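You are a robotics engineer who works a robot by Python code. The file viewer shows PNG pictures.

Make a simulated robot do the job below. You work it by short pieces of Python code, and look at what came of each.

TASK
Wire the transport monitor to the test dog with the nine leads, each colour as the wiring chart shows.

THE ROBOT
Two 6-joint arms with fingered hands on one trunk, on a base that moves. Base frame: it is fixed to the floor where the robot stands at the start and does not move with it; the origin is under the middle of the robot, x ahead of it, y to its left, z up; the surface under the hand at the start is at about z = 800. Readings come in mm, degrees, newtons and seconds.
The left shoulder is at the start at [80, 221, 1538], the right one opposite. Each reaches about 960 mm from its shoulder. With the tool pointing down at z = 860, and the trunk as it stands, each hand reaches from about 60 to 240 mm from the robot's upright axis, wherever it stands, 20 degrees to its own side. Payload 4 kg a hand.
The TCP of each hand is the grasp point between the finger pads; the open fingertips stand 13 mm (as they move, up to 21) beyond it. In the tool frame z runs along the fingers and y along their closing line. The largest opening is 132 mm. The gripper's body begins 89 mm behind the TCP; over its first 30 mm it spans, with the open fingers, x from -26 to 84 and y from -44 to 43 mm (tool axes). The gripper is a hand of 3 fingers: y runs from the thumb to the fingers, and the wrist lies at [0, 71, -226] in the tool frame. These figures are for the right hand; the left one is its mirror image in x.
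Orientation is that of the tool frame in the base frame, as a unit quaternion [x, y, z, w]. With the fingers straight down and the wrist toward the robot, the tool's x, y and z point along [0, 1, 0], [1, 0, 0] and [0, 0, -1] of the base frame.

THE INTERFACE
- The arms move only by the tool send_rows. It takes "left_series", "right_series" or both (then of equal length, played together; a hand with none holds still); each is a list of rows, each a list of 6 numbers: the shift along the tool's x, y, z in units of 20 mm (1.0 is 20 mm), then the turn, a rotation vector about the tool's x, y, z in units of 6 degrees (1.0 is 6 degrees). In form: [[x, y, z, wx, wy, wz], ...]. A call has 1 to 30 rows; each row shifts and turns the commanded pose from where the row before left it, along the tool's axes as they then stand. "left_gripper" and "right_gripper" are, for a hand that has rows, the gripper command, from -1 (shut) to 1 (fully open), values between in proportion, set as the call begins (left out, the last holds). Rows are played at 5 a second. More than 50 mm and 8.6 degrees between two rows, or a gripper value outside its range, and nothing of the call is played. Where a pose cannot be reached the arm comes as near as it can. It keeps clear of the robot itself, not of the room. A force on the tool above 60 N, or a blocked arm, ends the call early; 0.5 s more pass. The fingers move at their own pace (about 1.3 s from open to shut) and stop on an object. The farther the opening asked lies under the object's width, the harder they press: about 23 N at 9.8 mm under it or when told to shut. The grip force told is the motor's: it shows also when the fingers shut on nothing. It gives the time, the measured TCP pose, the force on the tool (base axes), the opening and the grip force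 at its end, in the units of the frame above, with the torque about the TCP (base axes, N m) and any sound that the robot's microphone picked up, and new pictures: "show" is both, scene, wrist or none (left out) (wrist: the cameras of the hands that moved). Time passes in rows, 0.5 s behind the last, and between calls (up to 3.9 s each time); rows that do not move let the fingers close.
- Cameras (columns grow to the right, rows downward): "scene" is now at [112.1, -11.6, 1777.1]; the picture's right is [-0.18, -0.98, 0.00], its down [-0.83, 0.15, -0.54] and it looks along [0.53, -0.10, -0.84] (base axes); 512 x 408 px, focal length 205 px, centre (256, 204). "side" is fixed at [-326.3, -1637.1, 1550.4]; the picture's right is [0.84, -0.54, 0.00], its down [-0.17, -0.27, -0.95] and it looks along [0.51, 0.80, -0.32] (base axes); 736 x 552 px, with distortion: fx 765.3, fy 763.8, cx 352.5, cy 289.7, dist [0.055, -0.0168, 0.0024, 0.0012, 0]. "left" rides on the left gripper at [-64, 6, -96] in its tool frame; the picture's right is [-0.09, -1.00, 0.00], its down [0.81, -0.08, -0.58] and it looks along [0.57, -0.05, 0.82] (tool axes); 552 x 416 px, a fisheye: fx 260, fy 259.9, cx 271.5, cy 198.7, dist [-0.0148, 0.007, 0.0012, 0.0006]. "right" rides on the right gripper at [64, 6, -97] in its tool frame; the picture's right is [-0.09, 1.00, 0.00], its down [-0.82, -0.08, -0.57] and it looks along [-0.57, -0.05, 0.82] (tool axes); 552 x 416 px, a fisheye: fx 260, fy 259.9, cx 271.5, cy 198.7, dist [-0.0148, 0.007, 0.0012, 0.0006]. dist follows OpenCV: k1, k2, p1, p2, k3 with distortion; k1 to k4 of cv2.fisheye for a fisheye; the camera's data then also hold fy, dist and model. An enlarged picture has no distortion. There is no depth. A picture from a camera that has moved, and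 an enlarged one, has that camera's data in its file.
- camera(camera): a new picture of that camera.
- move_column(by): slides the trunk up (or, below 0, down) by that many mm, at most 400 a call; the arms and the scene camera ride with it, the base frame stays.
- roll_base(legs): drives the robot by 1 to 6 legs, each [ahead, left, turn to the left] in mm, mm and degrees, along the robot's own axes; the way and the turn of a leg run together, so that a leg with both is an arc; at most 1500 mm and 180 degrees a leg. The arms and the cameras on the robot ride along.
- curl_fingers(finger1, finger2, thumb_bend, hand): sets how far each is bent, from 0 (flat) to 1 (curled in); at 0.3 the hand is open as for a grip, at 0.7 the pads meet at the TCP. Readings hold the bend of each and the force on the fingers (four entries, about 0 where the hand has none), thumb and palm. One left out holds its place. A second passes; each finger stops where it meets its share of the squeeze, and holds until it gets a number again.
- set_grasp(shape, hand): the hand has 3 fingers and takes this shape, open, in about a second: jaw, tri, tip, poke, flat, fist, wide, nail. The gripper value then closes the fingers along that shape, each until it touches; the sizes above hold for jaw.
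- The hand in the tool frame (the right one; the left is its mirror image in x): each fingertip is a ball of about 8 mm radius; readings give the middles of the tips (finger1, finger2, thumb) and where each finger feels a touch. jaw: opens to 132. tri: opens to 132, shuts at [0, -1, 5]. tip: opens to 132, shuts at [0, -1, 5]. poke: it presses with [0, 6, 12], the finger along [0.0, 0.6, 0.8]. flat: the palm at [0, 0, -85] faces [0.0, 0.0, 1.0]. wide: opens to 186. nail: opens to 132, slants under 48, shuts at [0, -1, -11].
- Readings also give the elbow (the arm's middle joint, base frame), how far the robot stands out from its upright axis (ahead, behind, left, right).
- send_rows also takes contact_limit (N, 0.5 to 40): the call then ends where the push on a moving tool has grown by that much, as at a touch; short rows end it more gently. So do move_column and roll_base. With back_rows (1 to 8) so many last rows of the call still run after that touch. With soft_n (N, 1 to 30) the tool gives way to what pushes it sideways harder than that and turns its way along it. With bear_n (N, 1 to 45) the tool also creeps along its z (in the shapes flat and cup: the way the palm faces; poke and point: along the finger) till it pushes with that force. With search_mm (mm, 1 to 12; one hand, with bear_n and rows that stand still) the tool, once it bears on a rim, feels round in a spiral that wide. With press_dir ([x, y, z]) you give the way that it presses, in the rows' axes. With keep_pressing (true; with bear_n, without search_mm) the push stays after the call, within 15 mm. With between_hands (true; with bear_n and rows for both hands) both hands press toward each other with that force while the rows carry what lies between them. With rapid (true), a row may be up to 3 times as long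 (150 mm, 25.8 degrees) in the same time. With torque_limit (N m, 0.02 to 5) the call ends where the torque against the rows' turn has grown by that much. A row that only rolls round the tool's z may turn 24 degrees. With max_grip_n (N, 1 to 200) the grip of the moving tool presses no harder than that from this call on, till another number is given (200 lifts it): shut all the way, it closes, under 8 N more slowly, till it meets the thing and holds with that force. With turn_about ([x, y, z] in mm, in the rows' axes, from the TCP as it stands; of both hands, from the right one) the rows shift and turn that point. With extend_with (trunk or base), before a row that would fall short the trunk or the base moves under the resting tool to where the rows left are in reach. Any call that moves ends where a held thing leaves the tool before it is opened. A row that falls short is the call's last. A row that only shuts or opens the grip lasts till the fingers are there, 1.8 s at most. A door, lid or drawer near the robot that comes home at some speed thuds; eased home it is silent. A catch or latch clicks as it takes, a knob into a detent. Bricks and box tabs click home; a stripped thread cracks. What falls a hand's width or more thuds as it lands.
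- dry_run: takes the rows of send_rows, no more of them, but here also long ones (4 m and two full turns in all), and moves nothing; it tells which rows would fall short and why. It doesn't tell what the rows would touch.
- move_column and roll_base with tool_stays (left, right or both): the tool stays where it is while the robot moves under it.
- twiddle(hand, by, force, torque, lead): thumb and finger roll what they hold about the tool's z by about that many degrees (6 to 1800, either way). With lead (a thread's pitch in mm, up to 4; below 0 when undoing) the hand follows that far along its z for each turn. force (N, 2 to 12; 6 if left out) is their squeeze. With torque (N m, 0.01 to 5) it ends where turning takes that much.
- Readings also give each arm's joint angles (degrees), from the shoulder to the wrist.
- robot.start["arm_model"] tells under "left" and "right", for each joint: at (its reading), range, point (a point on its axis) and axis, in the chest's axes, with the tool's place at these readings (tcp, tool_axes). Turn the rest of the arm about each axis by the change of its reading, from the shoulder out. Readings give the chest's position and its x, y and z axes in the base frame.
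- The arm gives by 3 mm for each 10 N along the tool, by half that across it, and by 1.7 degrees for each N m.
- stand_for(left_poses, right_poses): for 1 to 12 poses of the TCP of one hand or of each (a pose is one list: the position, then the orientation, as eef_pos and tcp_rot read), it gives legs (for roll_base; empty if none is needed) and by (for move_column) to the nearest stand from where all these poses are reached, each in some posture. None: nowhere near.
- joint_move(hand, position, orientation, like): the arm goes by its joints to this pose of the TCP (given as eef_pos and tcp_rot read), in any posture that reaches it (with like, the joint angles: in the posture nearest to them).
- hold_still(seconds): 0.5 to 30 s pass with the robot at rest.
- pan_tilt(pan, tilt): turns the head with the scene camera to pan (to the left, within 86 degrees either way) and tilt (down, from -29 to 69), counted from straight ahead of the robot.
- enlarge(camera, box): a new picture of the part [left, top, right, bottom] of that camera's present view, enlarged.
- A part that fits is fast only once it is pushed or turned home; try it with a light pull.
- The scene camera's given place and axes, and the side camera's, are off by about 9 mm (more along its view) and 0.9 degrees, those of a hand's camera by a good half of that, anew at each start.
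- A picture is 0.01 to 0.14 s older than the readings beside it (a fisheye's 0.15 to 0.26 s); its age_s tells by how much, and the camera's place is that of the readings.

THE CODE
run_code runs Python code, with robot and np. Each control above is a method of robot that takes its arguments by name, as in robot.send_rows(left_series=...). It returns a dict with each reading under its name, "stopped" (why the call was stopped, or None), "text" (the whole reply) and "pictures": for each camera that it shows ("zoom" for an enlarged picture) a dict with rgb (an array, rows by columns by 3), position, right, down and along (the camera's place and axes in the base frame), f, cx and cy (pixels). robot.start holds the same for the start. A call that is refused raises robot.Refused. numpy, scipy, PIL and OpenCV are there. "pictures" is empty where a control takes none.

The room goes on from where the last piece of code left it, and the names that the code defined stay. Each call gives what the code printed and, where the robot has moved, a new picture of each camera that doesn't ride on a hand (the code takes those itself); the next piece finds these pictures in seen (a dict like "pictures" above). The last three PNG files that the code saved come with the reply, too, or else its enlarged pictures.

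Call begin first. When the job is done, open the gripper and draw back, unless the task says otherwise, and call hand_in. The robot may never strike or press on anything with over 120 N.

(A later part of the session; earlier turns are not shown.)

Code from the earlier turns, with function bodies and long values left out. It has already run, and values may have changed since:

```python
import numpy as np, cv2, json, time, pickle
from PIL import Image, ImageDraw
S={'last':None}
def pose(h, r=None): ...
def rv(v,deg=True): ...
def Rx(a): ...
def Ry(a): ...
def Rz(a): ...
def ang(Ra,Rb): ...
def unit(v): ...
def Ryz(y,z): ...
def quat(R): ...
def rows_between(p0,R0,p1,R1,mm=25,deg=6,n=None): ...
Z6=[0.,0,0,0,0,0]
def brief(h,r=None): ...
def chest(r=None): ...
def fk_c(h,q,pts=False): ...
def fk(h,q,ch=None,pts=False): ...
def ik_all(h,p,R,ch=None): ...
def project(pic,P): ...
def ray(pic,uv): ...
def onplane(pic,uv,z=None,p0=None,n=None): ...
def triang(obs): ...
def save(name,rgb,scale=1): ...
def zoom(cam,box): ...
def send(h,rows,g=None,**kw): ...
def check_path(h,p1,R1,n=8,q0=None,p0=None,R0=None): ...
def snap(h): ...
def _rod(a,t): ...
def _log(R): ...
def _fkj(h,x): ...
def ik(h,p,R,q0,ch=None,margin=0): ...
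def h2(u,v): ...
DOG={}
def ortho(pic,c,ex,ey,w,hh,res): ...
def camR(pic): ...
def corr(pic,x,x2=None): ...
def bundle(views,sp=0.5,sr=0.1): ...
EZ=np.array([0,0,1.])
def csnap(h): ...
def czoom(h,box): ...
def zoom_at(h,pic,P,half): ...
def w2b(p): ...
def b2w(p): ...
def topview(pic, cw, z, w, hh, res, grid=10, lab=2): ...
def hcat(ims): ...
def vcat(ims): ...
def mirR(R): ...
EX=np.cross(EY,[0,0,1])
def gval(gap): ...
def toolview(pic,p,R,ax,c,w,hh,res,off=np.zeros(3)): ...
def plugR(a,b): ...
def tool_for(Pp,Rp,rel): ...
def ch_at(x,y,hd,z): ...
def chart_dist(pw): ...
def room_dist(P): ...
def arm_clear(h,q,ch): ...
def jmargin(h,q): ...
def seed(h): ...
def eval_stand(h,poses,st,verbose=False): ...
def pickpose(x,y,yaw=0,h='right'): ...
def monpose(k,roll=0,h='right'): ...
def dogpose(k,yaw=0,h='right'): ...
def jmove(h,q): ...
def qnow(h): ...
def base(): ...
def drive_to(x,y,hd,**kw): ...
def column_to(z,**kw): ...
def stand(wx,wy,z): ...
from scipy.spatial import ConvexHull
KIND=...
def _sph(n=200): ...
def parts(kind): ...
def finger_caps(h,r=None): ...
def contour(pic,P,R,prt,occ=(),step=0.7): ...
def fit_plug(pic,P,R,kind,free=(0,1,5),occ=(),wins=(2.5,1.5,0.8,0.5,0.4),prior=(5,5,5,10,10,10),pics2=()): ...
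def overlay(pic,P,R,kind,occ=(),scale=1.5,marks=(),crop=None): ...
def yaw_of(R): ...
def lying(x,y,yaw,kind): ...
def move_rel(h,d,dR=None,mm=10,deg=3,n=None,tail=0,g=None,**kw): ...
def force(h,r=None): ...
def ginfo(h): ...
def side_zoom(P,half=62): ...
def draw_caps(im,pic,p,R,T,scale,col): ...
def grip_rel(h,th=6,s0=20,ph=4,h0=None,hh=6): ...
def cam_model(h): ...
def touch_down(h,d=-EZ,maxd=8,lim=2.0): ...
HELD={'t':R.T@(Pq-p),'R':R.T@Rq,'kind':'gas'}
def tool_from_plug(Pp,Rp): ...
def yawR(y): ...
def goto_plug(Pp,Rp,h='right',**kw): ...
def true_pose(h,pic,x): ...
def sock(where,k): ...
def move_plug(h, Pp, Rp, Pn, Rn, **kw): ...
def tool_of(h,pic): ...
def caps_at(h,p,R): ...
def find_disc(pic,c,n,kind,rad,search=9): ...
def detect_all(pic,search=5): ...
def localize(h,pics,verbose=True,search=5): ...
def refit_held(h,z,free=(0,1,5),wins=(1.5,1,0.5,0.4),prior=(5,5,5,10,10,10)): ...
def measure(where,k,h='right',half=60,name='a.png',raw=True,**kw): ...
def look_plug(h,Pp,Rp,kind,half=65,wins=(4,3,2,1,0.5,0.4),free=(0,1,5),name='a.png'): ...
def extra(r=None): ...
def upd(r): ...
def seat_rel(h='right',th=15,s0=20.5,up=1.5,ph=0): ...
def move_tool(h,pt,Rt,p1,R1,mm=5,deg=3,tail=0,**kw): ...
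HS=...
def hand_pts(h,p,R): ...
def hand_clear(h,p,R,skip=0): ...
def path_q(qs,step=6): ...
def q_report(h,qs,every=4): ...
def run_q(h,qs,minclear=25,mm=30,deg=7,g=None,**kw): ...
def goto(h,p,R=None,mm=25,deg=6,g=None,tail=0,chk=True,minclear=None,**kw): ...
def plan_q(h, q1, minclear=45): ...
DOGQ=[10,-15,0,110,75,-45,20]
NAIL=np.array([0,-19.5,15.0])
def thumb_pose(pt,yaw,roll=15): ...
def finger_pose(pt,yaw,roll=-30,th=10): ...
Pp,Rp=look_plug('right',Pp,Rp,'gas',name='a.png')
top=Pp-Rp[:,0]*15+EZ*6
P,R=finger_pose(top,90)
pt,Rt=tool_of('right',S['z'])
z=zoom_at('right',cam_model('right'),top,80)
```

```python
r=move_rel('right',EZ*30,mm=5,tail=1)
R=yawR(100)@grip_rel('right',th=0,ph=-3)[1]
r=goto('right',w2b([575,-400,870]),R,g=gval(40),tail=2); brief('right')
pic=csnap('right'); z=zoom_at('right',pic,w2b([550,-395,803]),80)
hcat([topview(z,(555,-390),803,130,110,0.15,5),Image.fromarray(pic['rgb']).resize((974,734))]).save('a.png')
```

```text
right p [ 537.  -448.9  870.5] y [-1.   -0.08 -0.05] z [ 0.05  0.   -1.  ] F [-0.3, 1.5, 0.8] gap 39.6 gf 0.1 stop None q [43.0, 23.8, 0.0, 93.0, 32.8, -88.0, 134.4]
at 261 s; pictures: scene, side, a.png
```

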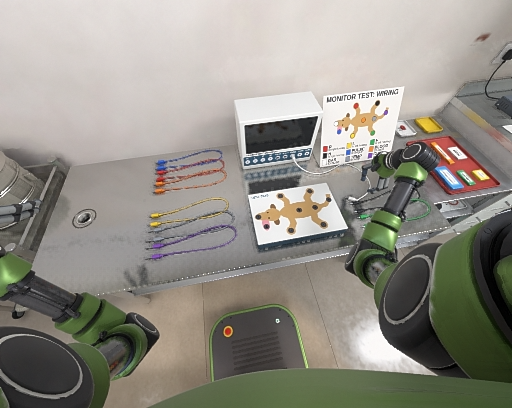

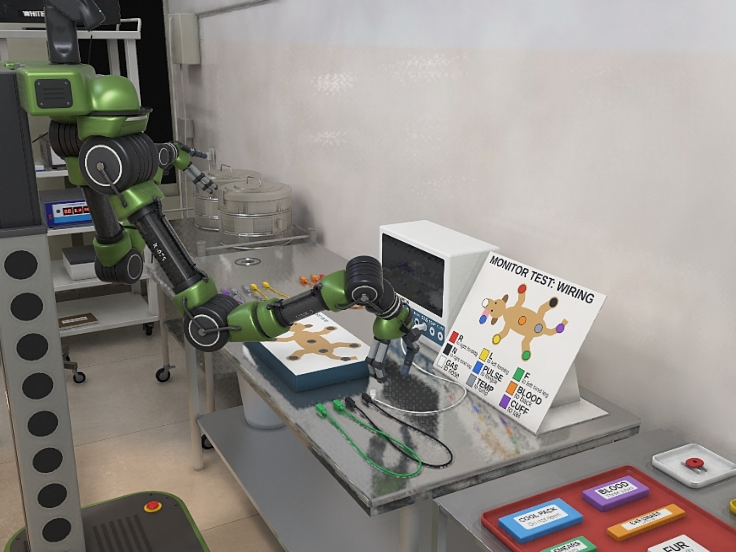

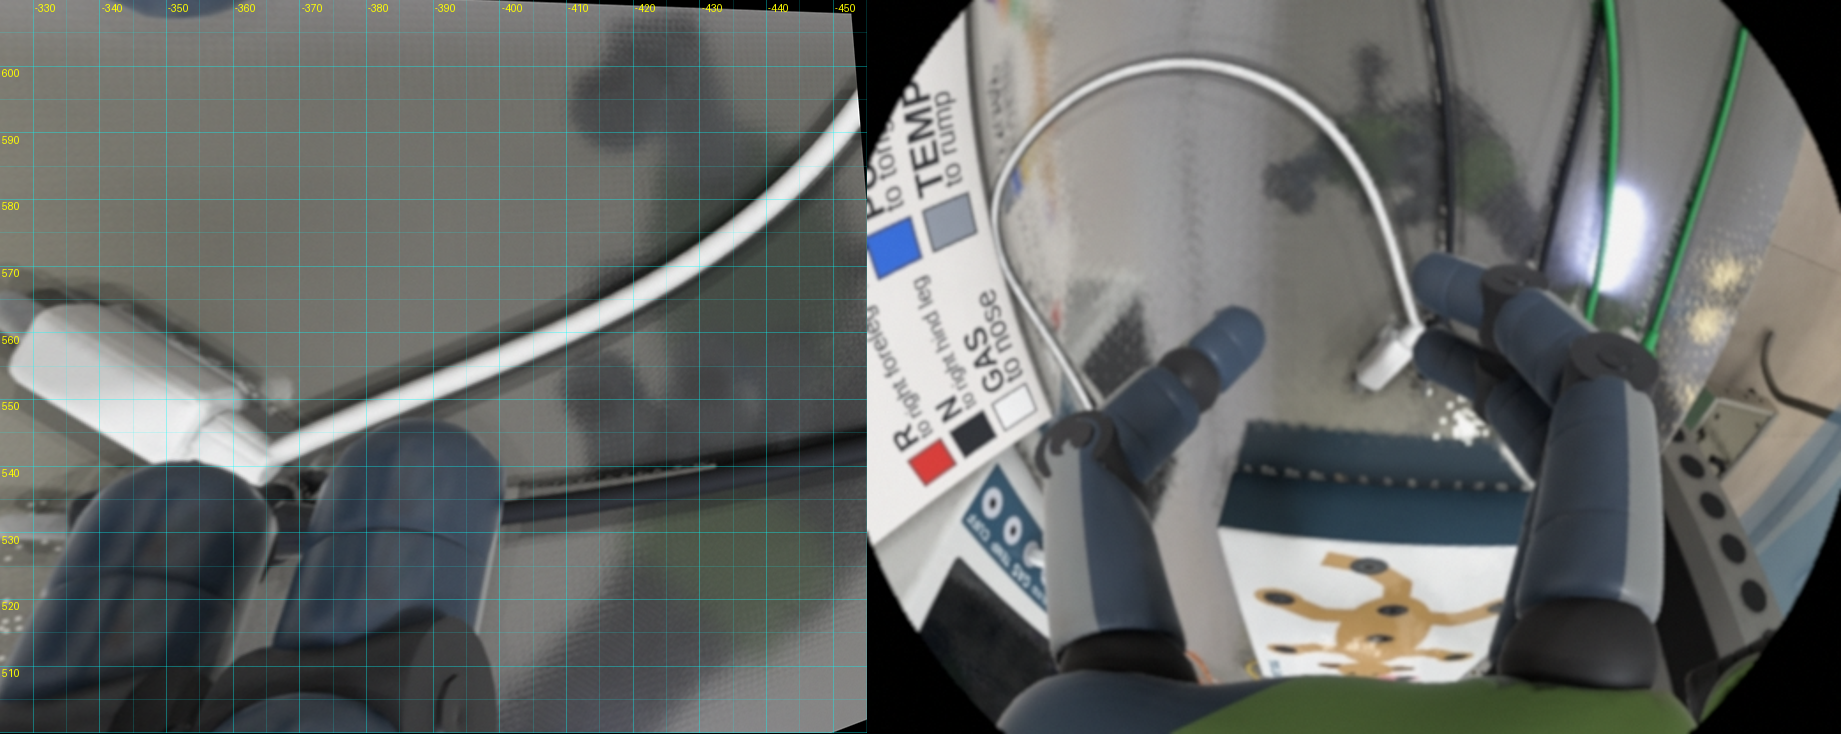

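```python
r=goto('right',w2b([574.5,-405,820]),R,mm=10)
print(touch_down('right')); ginfo('right')
r=move_rel('right',w2b([0,0,1.0]))
r=move_rel('right',w2b([32,0,0]),mm=3,tail=2); ginfo('right')
pic=csnap('right'); save('a.png',pic['rgb'],2)
```

```text
2.12
gap 39.5 gf 0.1 tips [[11.6, 27.3, 4.7], [-12.4, 28.7, 4.9], [0.6, -28.6, 4.2]] ff [0.6, 1.9, 0.1, 0.1, 0.0, 0.0] F [-0.22  0.64  2.12] T [0.02, 0.07, -0.04] p [ 576.3  -405.27  815.2 ] stop None [('right_touch', [[9.8, 28.0, 14.7], [-12.4, 27.2, 14.9], None])]
gap 39.3 gf 0.0 tips [[11.6, 27.3, 4.7], [-12.4, 28.7, 4.9], [0.6, -28.6, 4.2]] ff [0.1, 0.0, 0.0, 0.0, 0.1, 0.0] F [-0.11 -0.54  0.27] T [0.0, 0.03, 0.03] p [ 608.71 -405.03  816.9 ] stop None []
at 271 s; pictures: scene, side, a.png
```

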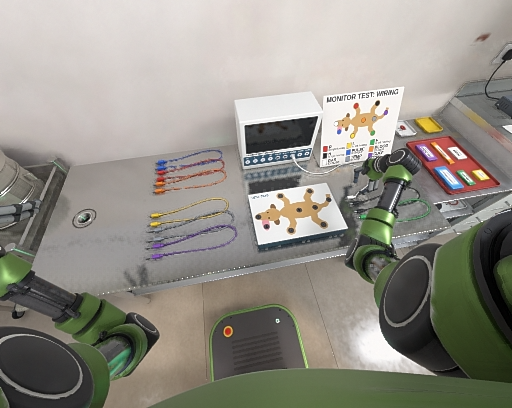

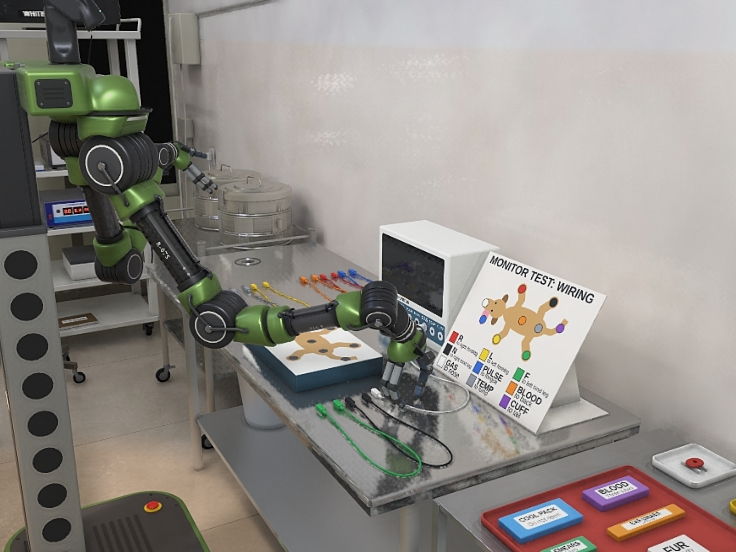

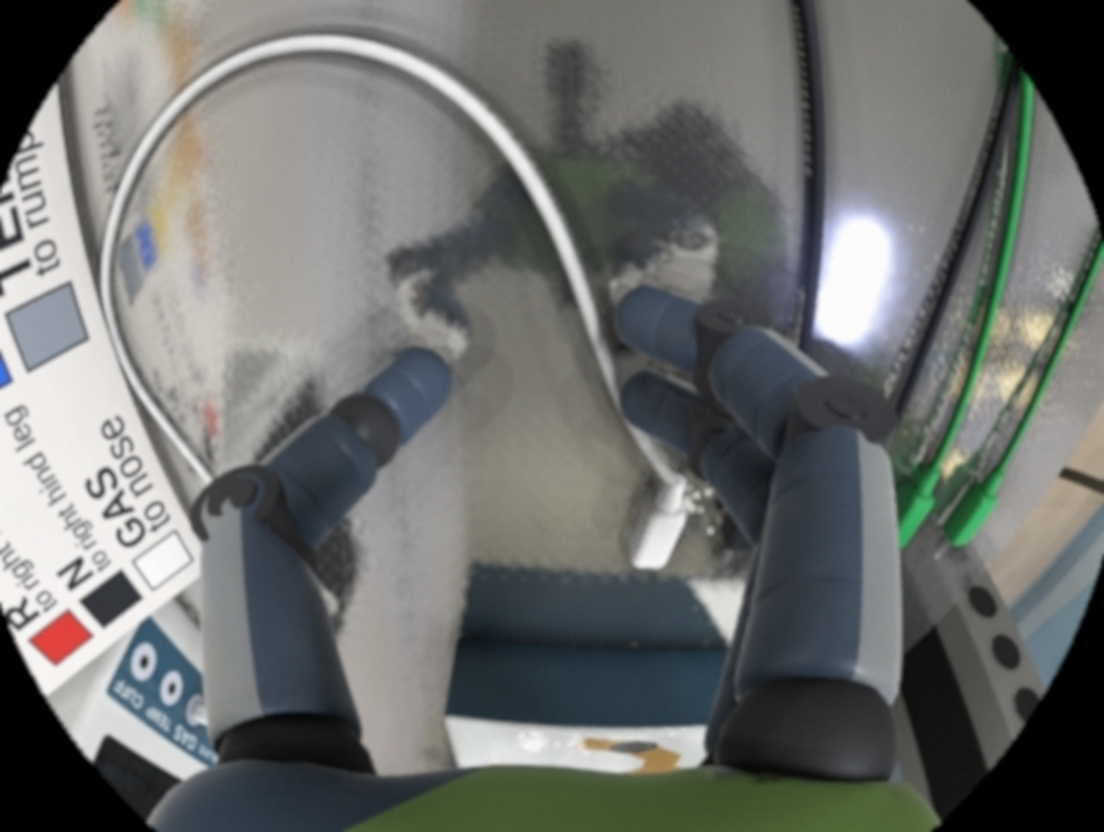

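```python
r=move_rel('right',w2b([-3,0,30]),mm=5)
P,R=tool_for(*lying(562,-335,90,'gas'),grip_rel('right',ph=0.5,s0=19))
r=goto('right',P+EZ*50+w2b([0,-10,0]),R,g=gval(30),tail=2)
Pp,Rp=look_plug('right',*lying(562,-335,85,'gas'),'gas',name=None,wins=(6,4,3,2,1,0.5,0.4))
hcat([topview(S['z'],(550,-355),806,90,90,0.125,5),S['im']]).save('a.png')
```

```text
plug [ 561.69 -330.76  806.  ] yaw 77.3 inl 0.91 155 [ 4.2   0.68  0.    0.    0.   -7.74] cam-eef [-1.78  0.36 -0.46]
at 274 s; pictures: scene, side, a.png
```

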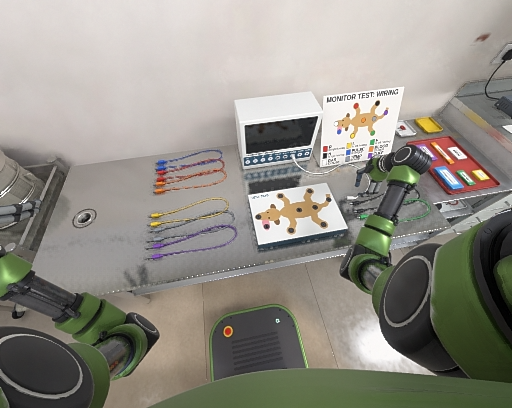

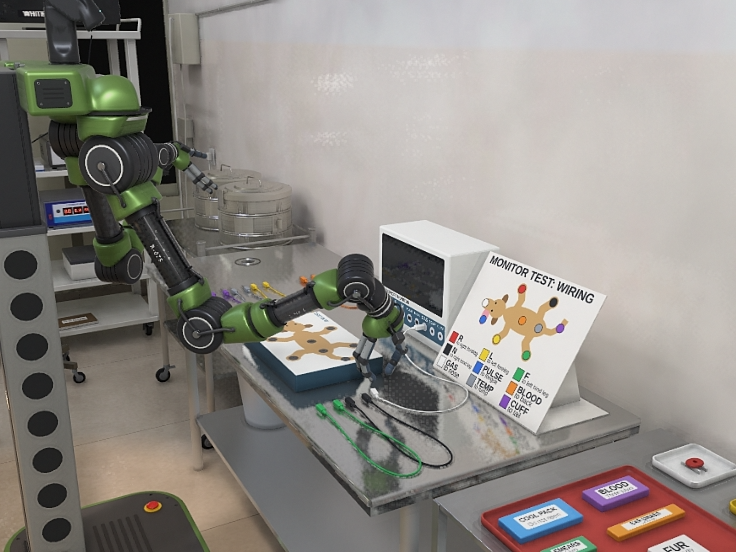

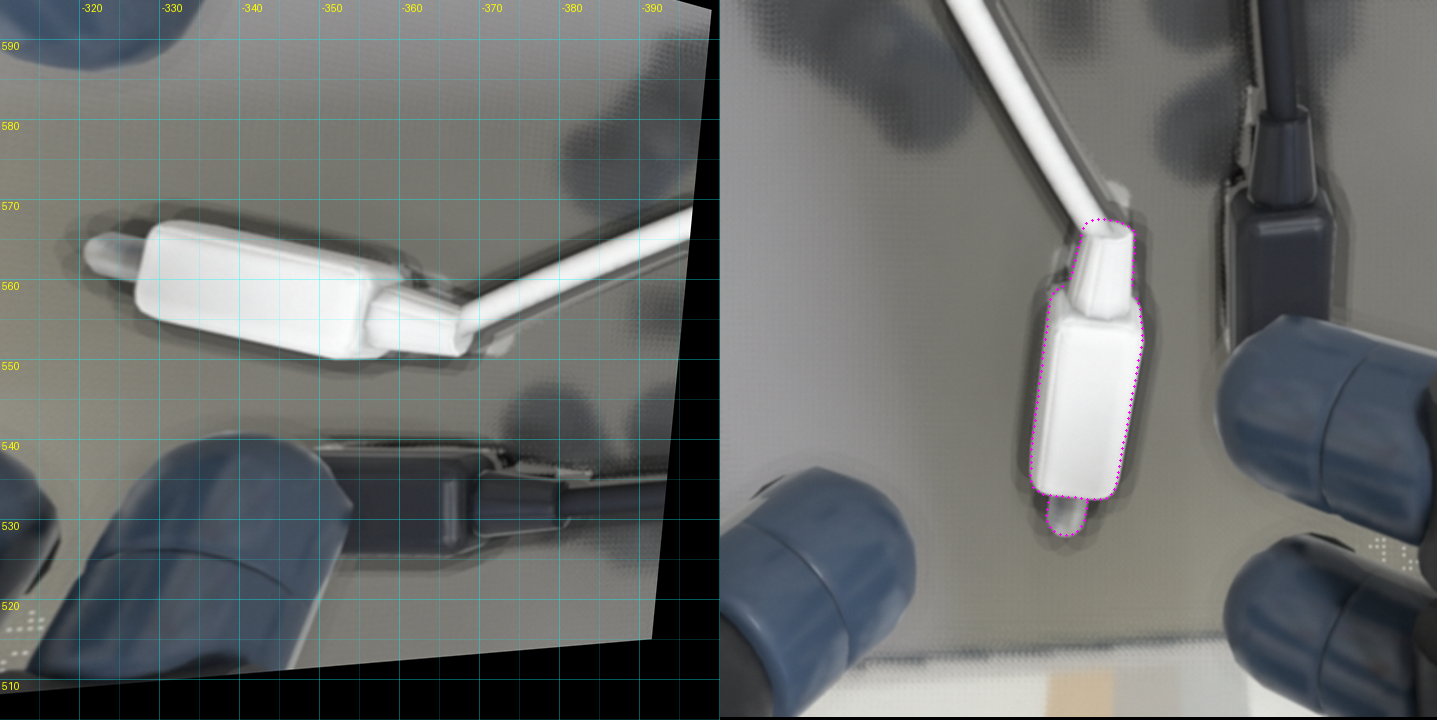

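```python
R=yawR(98)@grip_rel('right',th=0,ph=-3)[1]
pt,Rt=tool_of('right',S['z'])
r=move_tool('right',pt,Rt,w2b([570.5,-393,832]),R,mm=10,g=gval(36))
r=move_rel('right',-EZ*11,mm=4)
print(touch_down('right')); ginfo('right')
r=move_rel('right',w2b([0,0,0.8]))
r=move_rel('right',w2b([22,8,0]),mm=3); r=move_rel('right',w2b([12,8,0]),mm=3,tail=2); ginfo('right')
r=move_rel('right',w2b([-3,0,30]),mm=5)
P,R=tool_for(*lying(565,-332,100,'gas'),grip_rel('right',ph=0.5,s0=19))
r=goto('right',P+EZ*50+w2b([0,-10,0]),R,g=gval(30),tail=2)
Pp,Rp=look_plug('right',*lying(562,-332,110,'gas'),'gas',name=None,wins=(6,4,3,2,1,0.5,0.4))
hcat([topview(S['z'],(560,-350),806,90,90,0.125,5),S['im']]).save('a.png')
```

```text
2.05
gap 36.5 gf 0.1 tips [[12.5, 25.8, 5.6], [-11.9, 26.1, 5.4], [0.4, -27.8, 4.1]] ff [1.1, 0.7, 0.1, 0.0, 0.1, 0.0] F [-0.4   0.19  2.05] T [-0.04, 0.06, 0.02] p [ 572.81 -394.14  816.3 ] stop None [('right_touch', [[12.1, 25.2, 15.3], [-11.1, 25.9, 14.2], None])]
gap 36.5 gf 0.1 tips [[12.5, 25.8, 5.6], [-11.9, 26.1, 5.4], [0.4, -27.8, 4.1]] ff [0.0, 0.0, 0.1, 0.0, 0.0, 0.1] F [-0.42 -0.19 -0.12] T [0.01, -0.02, -0.01] p [ 606.42 -376.82  816.1 ] stop None []
plug [ 560.71 -333.56  806.  ] yaw 109.3 inl 0.91 159 [-1.03  1.75  0.    0.    0.   -0.69] cam-eef [-0.29 -1.29  0.57]
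at 288 s; pictures: scene, side, a.png
```

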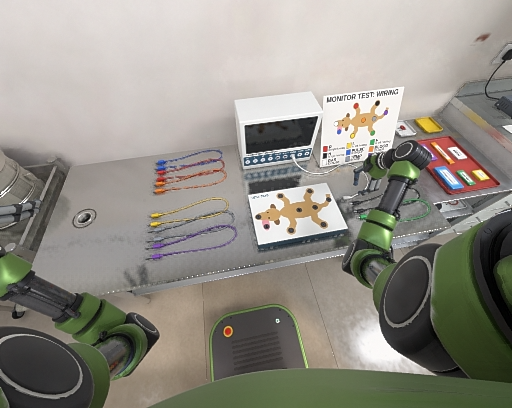

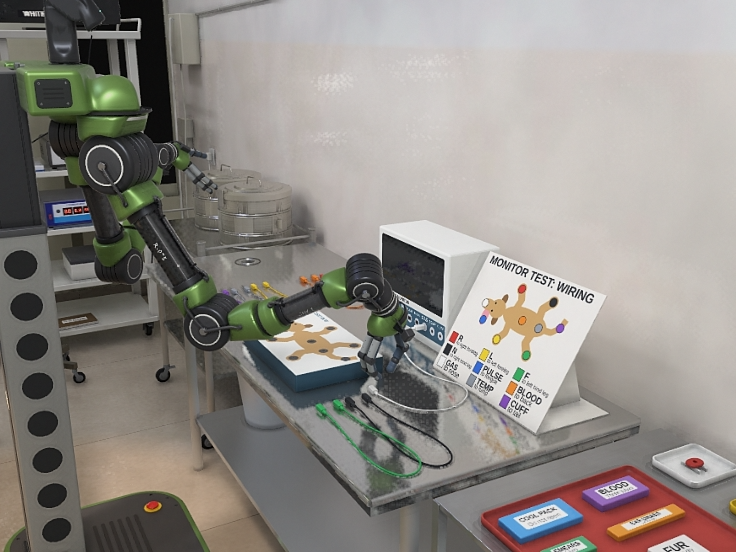

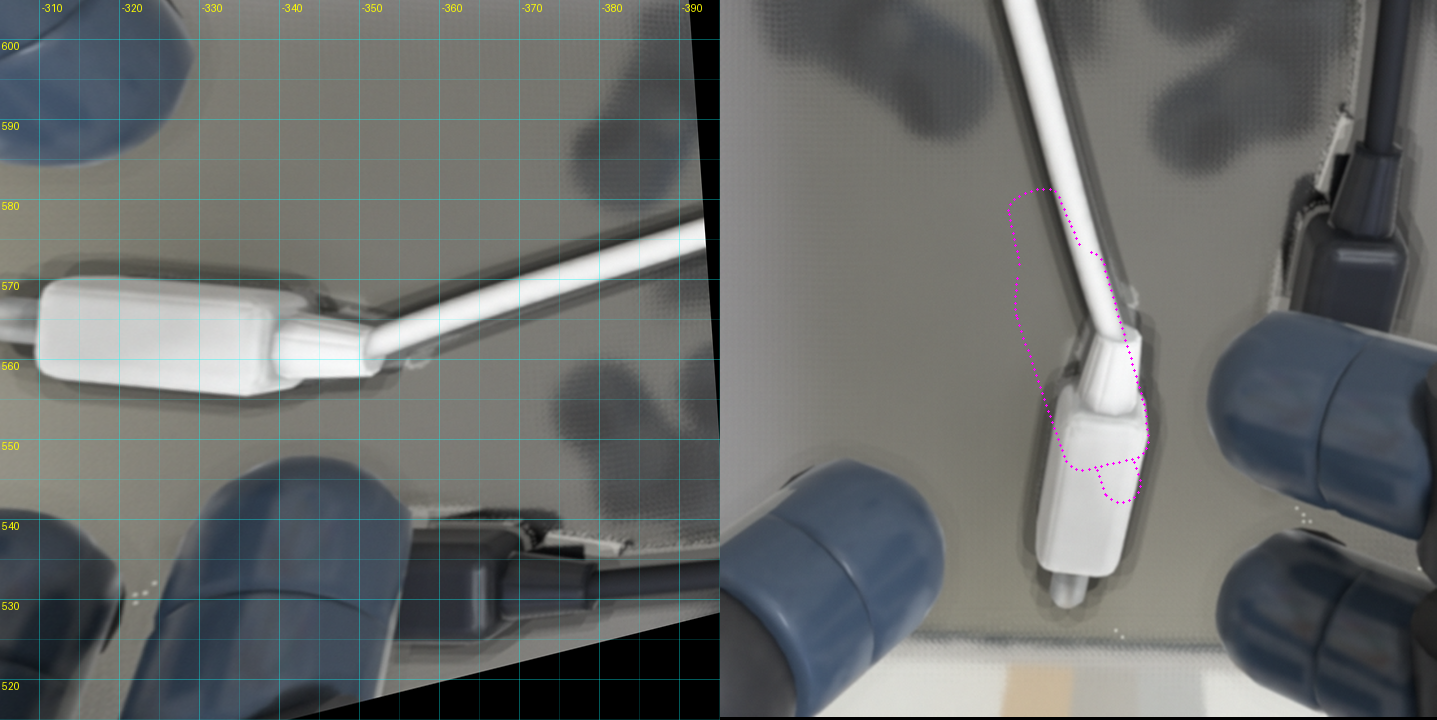

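```python
src=open('lib9.py').read()
a=src.index('def fit_plug'); b=src.index('def overlay')
f=src[a:b].replace("inl=float(np.mean(np.abs(res)<1.5))","inl=float(np.mean((np.abs(res)<1.7)&(np.concatenate([d[4]/np.where(d[4]>0,1,1) for d in data])>0.25)))")
lib = f+r'''
def pick(Pp,Rp,kind,h='right',th=6,s0=19,ph=0.5,gap=19,grip=12,dy=0,lift=12,name='a.png',look=True):
    hh=KIND[kind]['h']/2; gap=gap+KIND[kind]['w']-12; rel=grip_rel(h,th=th,s0=s0,ph=ph,hh=hh)
    P,R=tool_for(Pp,Rp,rel)
    goto(h,P+EZ*22,R,g=gval(gap),mm=12,deg=5,tail=2)
    Pp,Rp=look_plug(h,Pp,Rp,kind,name=None,wins=(3,2,1,0.5,0.4)); im0=S['im']
    pt,Rt=tool_of(h,S['z']); P,R=tool_for(Pp,Rp,rel); P=P+Rp[:,1]*dy
    move_tool(h,pt,Rt,P+EZ*12,R,mm=5)
    r=move_rel(h,-EZ*9,mm=2,contact_limit=3)
    f=touch_down(h); ginfo(h)
    t=[x for x in S['last'].get(h+'_touch',[]) if x]
    if pose(h)[0][2]-P[2]>3.2 or any(x[2]<11.5 for x in t):
        hcat([im0,zoom_at(h,cam_model(h),Pp-Rp[:,0]*12,70)['rgb']]).save(name); raise Exception('touched something else than the bench')
    send(h,[Z6]*5,g=-1,max_grip_n=grip); ginfo(h)
    z=zoom_at(h,cam_model(h),Pp-Rp[:,0]*12,60); pt,Rt=tool_of(h,z)
    # the plug still lies on the bench: its height in the hand follows from the nails' touch
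    Rq=Rt@rel[1].T; Pq=pt-Rq@rel[0]
    HELD.update(t=Rt.T@(Pq-pt),R=Rt.T@Rq,kind=kind)
    Pq,Rq,oc=refit_held(h,z,wins=(3,2,1,0.5,0.4)); im1=overlay(z,Pq,Rq,kind,oc,scale=1.0)
    move_rel(h,EZ*lift,mm=3,tail=2); ginfo(h)
    z=zoom_at(h,cam_model(h),pose(h)[0]+pose(h)[1]@(HELD['t']-HELD['R'][:,0]*12),60)
    Pq,Rq,oc=refit_held(h,z); im2=overlay(z,Pq,Rq,kind,oc,scale=1.0)
    hcat([im0.resize((552,552)),im1,im2]).save(name)
def place(x,y,yaw,h='right',gap=19,up=25):
    Pp,Rp=lying(x,y,yaw,HELD['kind'])
    goto_plug(Pp+EZ*6,Rp,h=h,mm=10,deg=4)
    move_rel(h,-EZ*10,mm=1,contact_limit=2)
    send(h,[Z6]*3,g=gval(gap+KIND[HELD['kind']]['w']-12)); move_rel(h,EZ*up,mm=5,tail=1)
    return Pp,Rp
'''
open('lib16.py','w').write(lib); exec(lib)
Pp,Rp=look_plug('right',*lying(564,-312,86,'gas'),'gas',name=None)
pick(Pp,Rp,'gas',th=0,s0=10,ph=0,gap=18,grip=8)
```

```text
plug [ 564.5  -313.42  806.  ] yaw 84.6 inl 0.85 150 [-1.38 -0.6   0.    0.    0.   -1.39] cam-eef [-0.29 -1.29  0.57]
plug [ 565.11 -311.75  806.  ] yaw 84.9 inl 0.65 164 [ 1.72 -0.45  0.    0.    0.    0.3 ] cam-eef [-1.9   3.06  0.87]
gap 18.7 gf 0.0 tips [[11.6, 17.2, 5.3], [-12.0, 16.6, 5.1], [-0.4, -18.3, 3.9]] ff [0.1, 0.0, 0.0, 0.0, 3.7, 0.0] F [0.17 0.7  2.84] T [0.0, -0.07, 0.03] p [ 565.25 -323.13  814.9 ] stop None [('right_touch', [None, None, [0.2, -18.6, 14.0]])]
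gap 9.1 gf 7.8 tips [[12.0, 12.4, 4.7], [-12.2, 11.3, 6.0], [-0.9, -12.6, 4.2]] ff [3.2, 4.3, 0.1, 0.1, 9.2, 0.1] F [ 0.7  -0.09  3.15] T [0.01, -0.04, -0.02] p [ 565.54 -323.    814.8 ] stop None [('right_touch', [[11.0, 6.1, 5.2], [-8.6, 6.8, 5.8], [-0.6, -7.0, 5.7]])]
held [-0.85 -0.04  0.    0.    0.    0.55] 0.9 101 [-9.15  0.26  8.3 ]
gap 9.1 gf 6.0 tips [[12.0, 12.4, 4.7], [-12.2, 11.3, 6.0], [-0.4, -12.9, 4.0]] ff [2.2, 3.1, 0.0, 0.0, 5.3, 0.0] F [-0.3  -0.33 -0.02] T [-0.01, 0.01, 0.01] p [ 565.48 -323.51  825.8 ] stop None [('right_touch', [[10.8, 6.1, 5.0], [-9.0, 6.3, 5.2], [0.9, -5.6, 4.2]])]
held [-0.12 -0.24  0.    0.    0.   -0.42] 0.83 105 [-9.03  0.02  8.3 ]
at 299 s; pictures: scene, side, a.png
```

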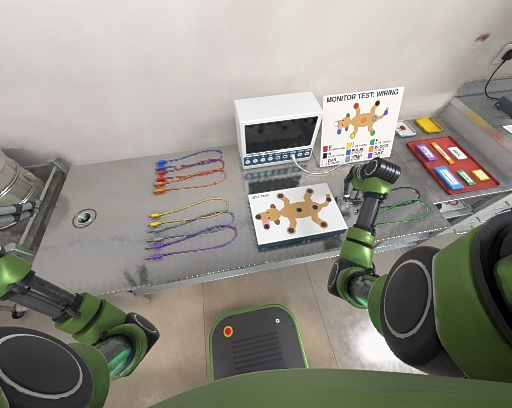

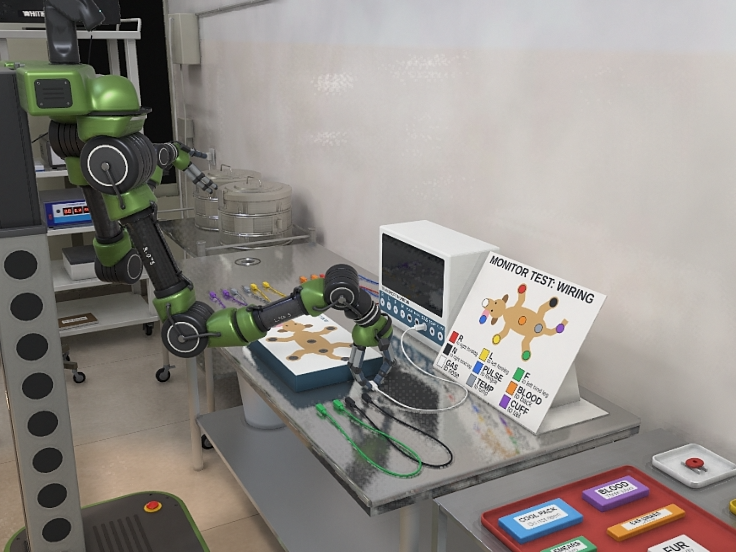

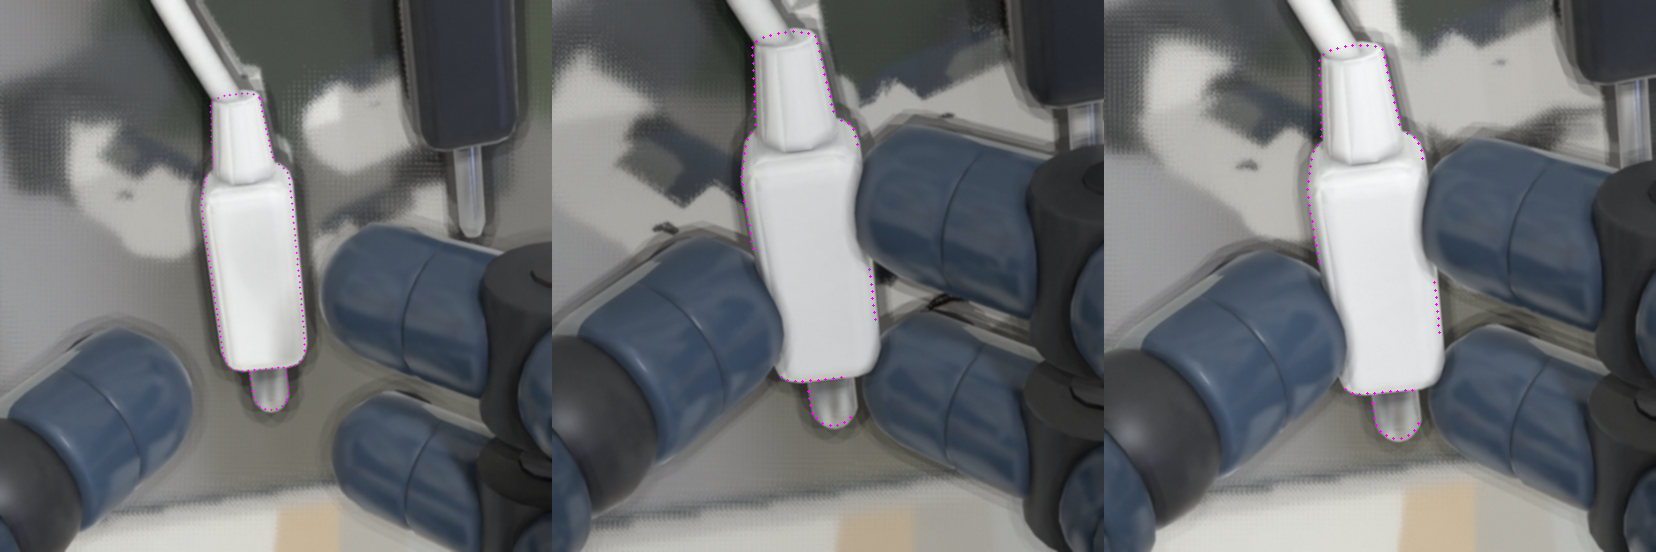

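```python
Pp,Rp=place(590,-312,112)
Pp,Rp=look_plug('right',Pp,Rp,'gas',name=None)
pick(Pp,Rp,'gas')
def dogR(yaw): return plugR(-EZ,Rz(yaw)@(-EX))
for yaw in [0,-20,-40]:
    P,R=tool_from_plug(DOG['GAS'],dogR(yaw)); q,e=ik('right',P,R,DOGQ)
    print(yaw,q,e,[round(room_dist(x)-r_) for x,r_ in zip(hand_pts('right',P,R),HS[:,3])],arm_clear('right',q,chest()))
```

```text
plug [ 590.7 -314.9  806. ] yaw 113.0 inl 0.31 167 [-2.95  0.43  0.    0.    0.    0.95] cam-eef [0.57 0.77 0.18]
plug [ 589.52 -315.27  806.  ] yaw 111.7 inl 0.31 157 [ 0.12  1.24  0.    0.    0.   -1.26] cam-eef [-1.27  0.72 -0.48]
gap 19.8 gf 0.1 tips [[12.0, 16.6, 4.7], [-11.4, 18.7, 5.9], [-0.3, -18.7, 3.5]] ff [1.4, 0.1, 0.0, 0.1, 0.1, 0.0] F [-0.5  -0.3   1.31] T [-0.04, 0.02, -0.05] p [ 598.22 -334.98  815.5 ] stop None [('right_touch', [[16.1, 16.9, 14.0], None, None])]
gap 6.9 gf 8.1 tips [[12.7, 10.4, 5.1], [-11.8, 9.8, 4.1], [0.3, -12.8, 4.0]] ff [3.5, 5.1, 0.1, 0.0, 8.7, 0.0] F [-0.27 -0.04  1.51] T [0.01, -0.03, -0.02] p [ 598.42 -334.96  815.7 ] stop None [('right_touch', [[9.5, 5.3, 7.9], [-10.5, 4.7, 5.3], [-1.2, -6.2, 3.8]])]
held [ 4.14 -3.52  0.    0.    0.   -8.74] 0.51 77 [-22.44  -3.27  12.18]
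gap 6.9 gf 8.4 tips [[12.7, 10.4, 5.1], [-12.0, 10.4, 4.5], [0.3, -12.8, 4.0]] ff [3.0, 4.9, 0.0, 0.0, 8.4, 0.1] F [ 0.   -0.26  0.68] T [-0.01, -0.01, 0.01] p [ 597.81 -333.81  825.6 ] stop None [('right_touch', [[9.4, 4.9, 6.7], [-9.9, 4.7, 4.6], [-1.1, -6.1, 4.8]])]
held [-0.38 -0.05  0.    0.    0.   -0.24] 0.47 78 [-22.06  -3.26  12.14]
0 [-22.02 -30.49   0.   117.24  65.98 -18.12  18.85] 0.0012493977693231876 [28, 5, 10, 33, 9, 12, 37, 13, 21, 10, 6, 22, 50, 71, 88, 13] 82.70594549679154
-20 [-43.44 -24.35   0.   113.58 112.23  26.28 -22.99] 0.1788262412498661 [28, 5, 10, 33, 9, 15, 37, 13, 34, 10, 22, 25, 50, 75, 91, 14] 87.14648868255787
-40 [-52.06 -12.86   0.   104.88 104.26  54.43 -13.29] 0.04044242756917089 [28, 5, 10, 33, 9, 16, 37, 13, 41, 29, 49, 50, 55, 64, 104, 37] 75.40593421374304
at 317 s; pictures: scene, side, a.png
```

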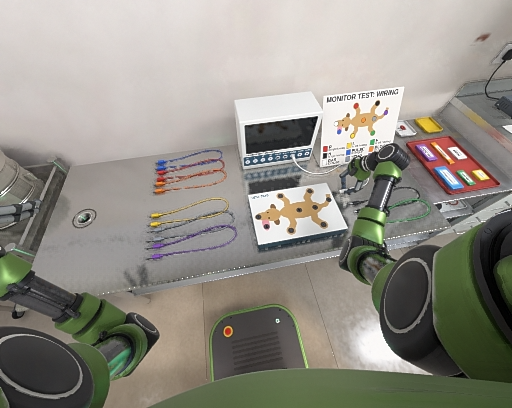

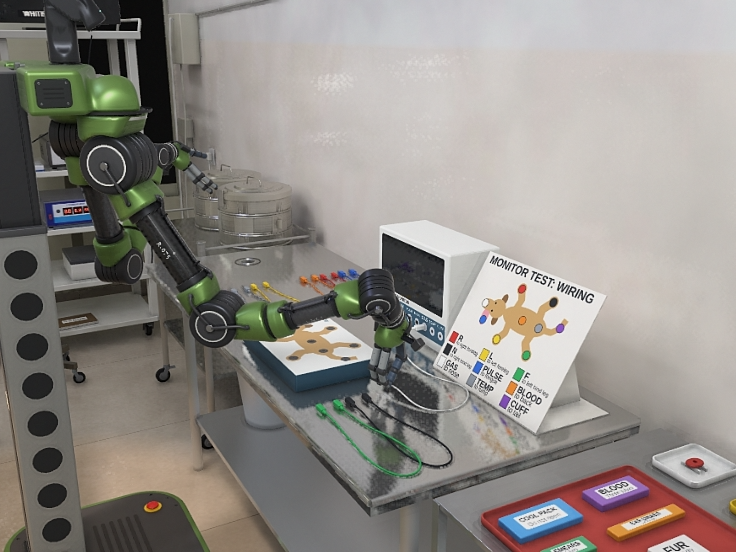

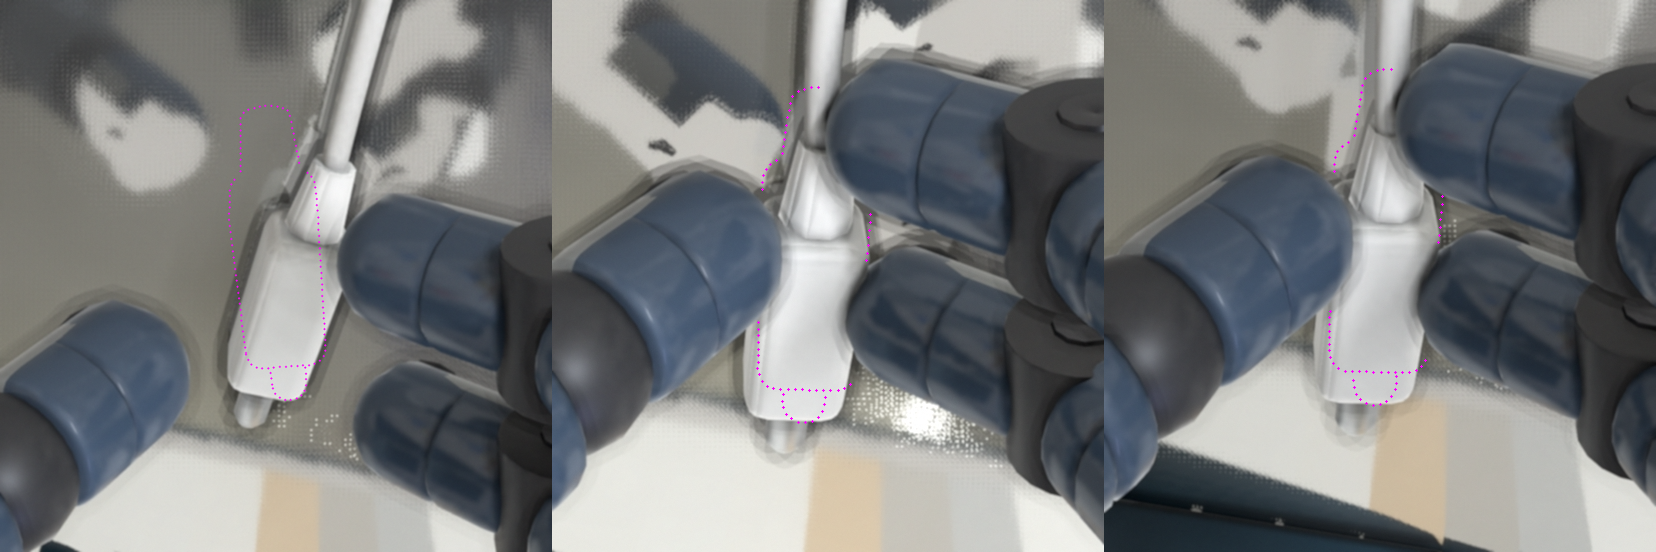

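```python
lib = r'''
COL={'GAS':(225,225,225),'N':(45,47,55),'F':(50,165,90),'L':(235,200,40),'R':(200,50,50),'PULSE':(50,100,210),'BLOOD':(220,125,40),'TEMP':(150,160,175),'CUFF':(150,80,210)}
CUR={'k':'GAS'}
def likel(rgb,k):
    lab=cv2.cvtColor(cv2.GaussianBlur(rgb,(0,0),1.2),cv2.COLOR_RGB2LAB).astype(np.float32)
    ref=cv2.cvtColor(np.uint8([[COL[k]]]),cv2.COLOR_RGB2LAB).astype(np.float32)[0,0]
    if k=='GAS': return np.clip((lab[...,0]-130)/70,0,1)*np.exp(-np.hypot(lab[...,1]-128,lab[...,2]-128)/25)
    if k=='N': return np.clip((90-lab[...,0])/35,0,1)*np.exp(-np.hypot(lab[...,1]-129,lab[...,2]-124)/15)
    if k=='TEMP': return np.clip((129-lab[...,2])/7,0,1)*np.clip((lab[...,0]-100)/30,0,1)
    d=lab[...,1:]-128; r=ref[1:]-128; n=np.linalg.norm(r); u=r/n
    return np.clip(d@u/(0.8*n),0,1)*np.exp(-(np.abs(d@np.array([-u[1],u[0]]))/18)**2)
def coarse(pic,P,R,kind,occ=(),rng=12,ryaw=30,k=None):
    lk=likel(pic['rgb'],k or CUR['k']); mask=np.ones(lk.shape,np.float32)
    for X in occ:
        uv=project(pic,X); cv2.fillConvexPoly(mask,uv[ConvexHull(uv).vertices].astype(np.int32),0)
    c,sc=contour(pic,P,R,parts(kind),(),1.3); c=[a for a in c if a[0]!=1]
    X=np.array([a[1] for a in c]); N=np.array([a[3] for a in c]); best=(-9,)
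    st=max(1.0,rng/14); g=np.arange(-rng,rng+.01,st); DX,DY=[a.ravel() for a in np.meshgrid(g,g)]; cen=np.array([-14,0,0.])
    U0=project(pic,X@R.T+P); ax0=np.diff(project(pic,np.array([P-R[:,0]*28,P])),axis=0)[0]
    for yw in np.arange(-ryaw,ryaw+.1,3):
        Rr=R@Rz(yw); Pb=P+R@cen-Rr@cen; ax=np.diff(project(pic,np.array([Pb-Rr[:,0]*28,Pb])),axis=0)[0]
        da=np.arctan2(ax[1],ax[0])-np.arctan2(ax0[1],ax0[0]); Nn=N@np.array([[np.cos(da),np.sin(da)],[-np.sin(da),np.cos(da)]])
        T=Pb+DX[:,None]*R[:,0]+DY[:,None]*R[:,1]
        U=project(pic,((X@Rr.T)[None]+T[:,None]).reshape(-1,3)).reshape(len(T),len(X),2)
        def smp(im,o): V=(U+Nn*o*sc).astype(np.float32); return cv2.remap(im,V[...,0],V[...,1],cv2.INTER_LINEAR)
        m=smp(mask,0); s=(m*(smp(lk,-1.0)-smp(lk,1.0)+0.4*(smp(lk,-2.5)-0.5))).sum(1)/(m.sum(1)+0.25*len(X))
        i=np.argmax(s)
        if s[i]>best[0]: best=(s[i],T[i],Rr)
    return best[1],best[2],best[0]
def look_plug(h,Pp,Rp,kind,half=65,wins=(1.5,1,0.6,0.4),free=(0,1,5),name='a.png',rng=12,ryaw=30):
    z=zoom_at(h,cam_model(h),Pp-Rp[:,0]*12,half); p,R=tool_of(h,z); oc=caps_at(h,p,R)
    P,R,s=coarse(z,Pp,Rp,kind,oc,rng,ryaw)
    P,R,o=fit_plug(z,P,R,kind,occ=oc,wins=wins,free=free); S['z']=z; S['q']=(s,o['inl'])
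    print('plug',b2w(P),'yaw',round(yaw_of(R),1),'score',round(float(s),2),'inl',round(o['inl'],2),o['n'],'cam-eef',b2w(p-pose(h)[0]))
    im=overlay(z,P,R,kind,oc,scale=1.3)
    if name: im.save(name)
    S['im']=im
    return P,R
def refit_held(h,z,free=(0,1,5),wins=(1.2,0.8,0.5,0.4),prior=(5,5,5,10,10,10),rng=0):
    p,R=tool_of(h,z); oc=caps_at(h,p,R); P,Rq=p+R@HELD['t'],R@HELD['R']; t0=HELD['t']
    if rng: P,Rq,s=coarse(z,P,Rq,HELD['kind'],oc,rng,12)
    P,Rq,o=fit_plug(z,P,Rq,HELD['kind'],free=free,occ=oc,wins=wins,prior=prior)
    HELD['t']=R.T@(P-p); HELD['R']=R.T@Rq; print('held t',HELD['t'],'axis',HELD['R'][:,0].round(3),'moved',HELD['t']-t0,'inl',round(o['inl'],2),o['n'])
    return P,Rq,oc
def pick(Pp,Rp,kind,h='right',th=6,s0=19,ph=0.5,gap=19,grip=12,dy=0,lift=12,name='a.png'):
    hh=KIND[kind]['h']/2; gap=gap+KIND[kind]['w']-12; rel=grip_rel(h,th=th,s0=s0,ph=ph,hh=hh)
    for it in range(3):
        P,R=tool_for(Pp,Rp,rel)
        goto(h,P+EZ*24,R,g=gval(gap),mm=12,deg=5,tail=2)
        P0,R0=Pp,Rp; Pp,Rp=look_plug(h,Pp,Rp,kind,name=None); im0=S['im']
        if S['q'][0]<0.2 or S['q'][1]<0.45: im0.save(name); raise Exception('poor fit')
        if np.linalg.norm(P0-Pp)<4 and ang(R0,Rp)<5: break
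    pt,Rt=tool_of(h,S['z']); P,R=tool_for(Pp,Rp,rel); P=P+Rp[:,1]*dy
    move_tool(h,pt,Rt,P+EZ*13,R,mm=5)
    r=move_rel(h,-EZ*10,mm=2,contact_limit=3)
    f=touch_down(h); ginfo(h)
    t=[x for x in S['last'].get(h+'_touch',[]) if x]
    if pose(h)[0][2]-P[2]>3.2 or any(x[2]<11.5 for x in t):
        hcat([im0,zoom_at(h,cam_model(h),Pp-Rp[:,0]*12,70)['rgb']]).save(name); raise Exception('touched something else than the bench')
    send(h,[Z6]*5,g=-1,max_grip_n=grip); ginfo(h)
    z=zoom_at(h,cam_model(h),Pp-Rp[:,0]*12,60); pt,Rt=tool_of(h,z)
    Rq=Rt@rel[1].T; Pq=pt-Rq@rel[0]
    HELD.update(t=Rt.T@(Pq-pt),R=Rt.T@Rq,kind=kind)
    Pq,Rq,oc=refit_held(h,z,rng=5); im1=overlay(z,Pq,Rq,kind,oc,scale=1.0)
    move_rel(h,EZ*lift,mm=3,tail=2); ginfo(h)
    z=zoom_at(h,cam_model(h),pose(h)[0]+pose(h)[1]@(HELD['t']-HELD['R'][:,0]*12),60)
    Pq,Rq,oc=refit_held(h,z); im2=overlay(z,Pq,Rq,kind,oc,scale=1.0)
    hcat([im0.resize((552,552)),im1,im2]).save(name)
'''
open('lib17.py','w').write(lib); exec(lib)
r=move_rel('right',-EZ*6,mm=2); r=move_rel('right',-EZ*7,mm=1,contact_limit=2)
r=send('right',[Z6]*3,g=gval(20)); r=move_rel('right',EZ*30,mm=5,tail=3)
t=time.time()
Pp,Rp=look_plug('right',*lying(592,-309,100,'gas'),'gas',rng=16); print(time.time()-t)
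```

```text
plug [ 592.69 -304.28  806.  ] yaw 91.3 score 0.55 inl 0.94 152 cam-eef [-0.64  0.87 -1.36]
3.0176544189453125
at 323 s; pictures: scene, side, a.png
```

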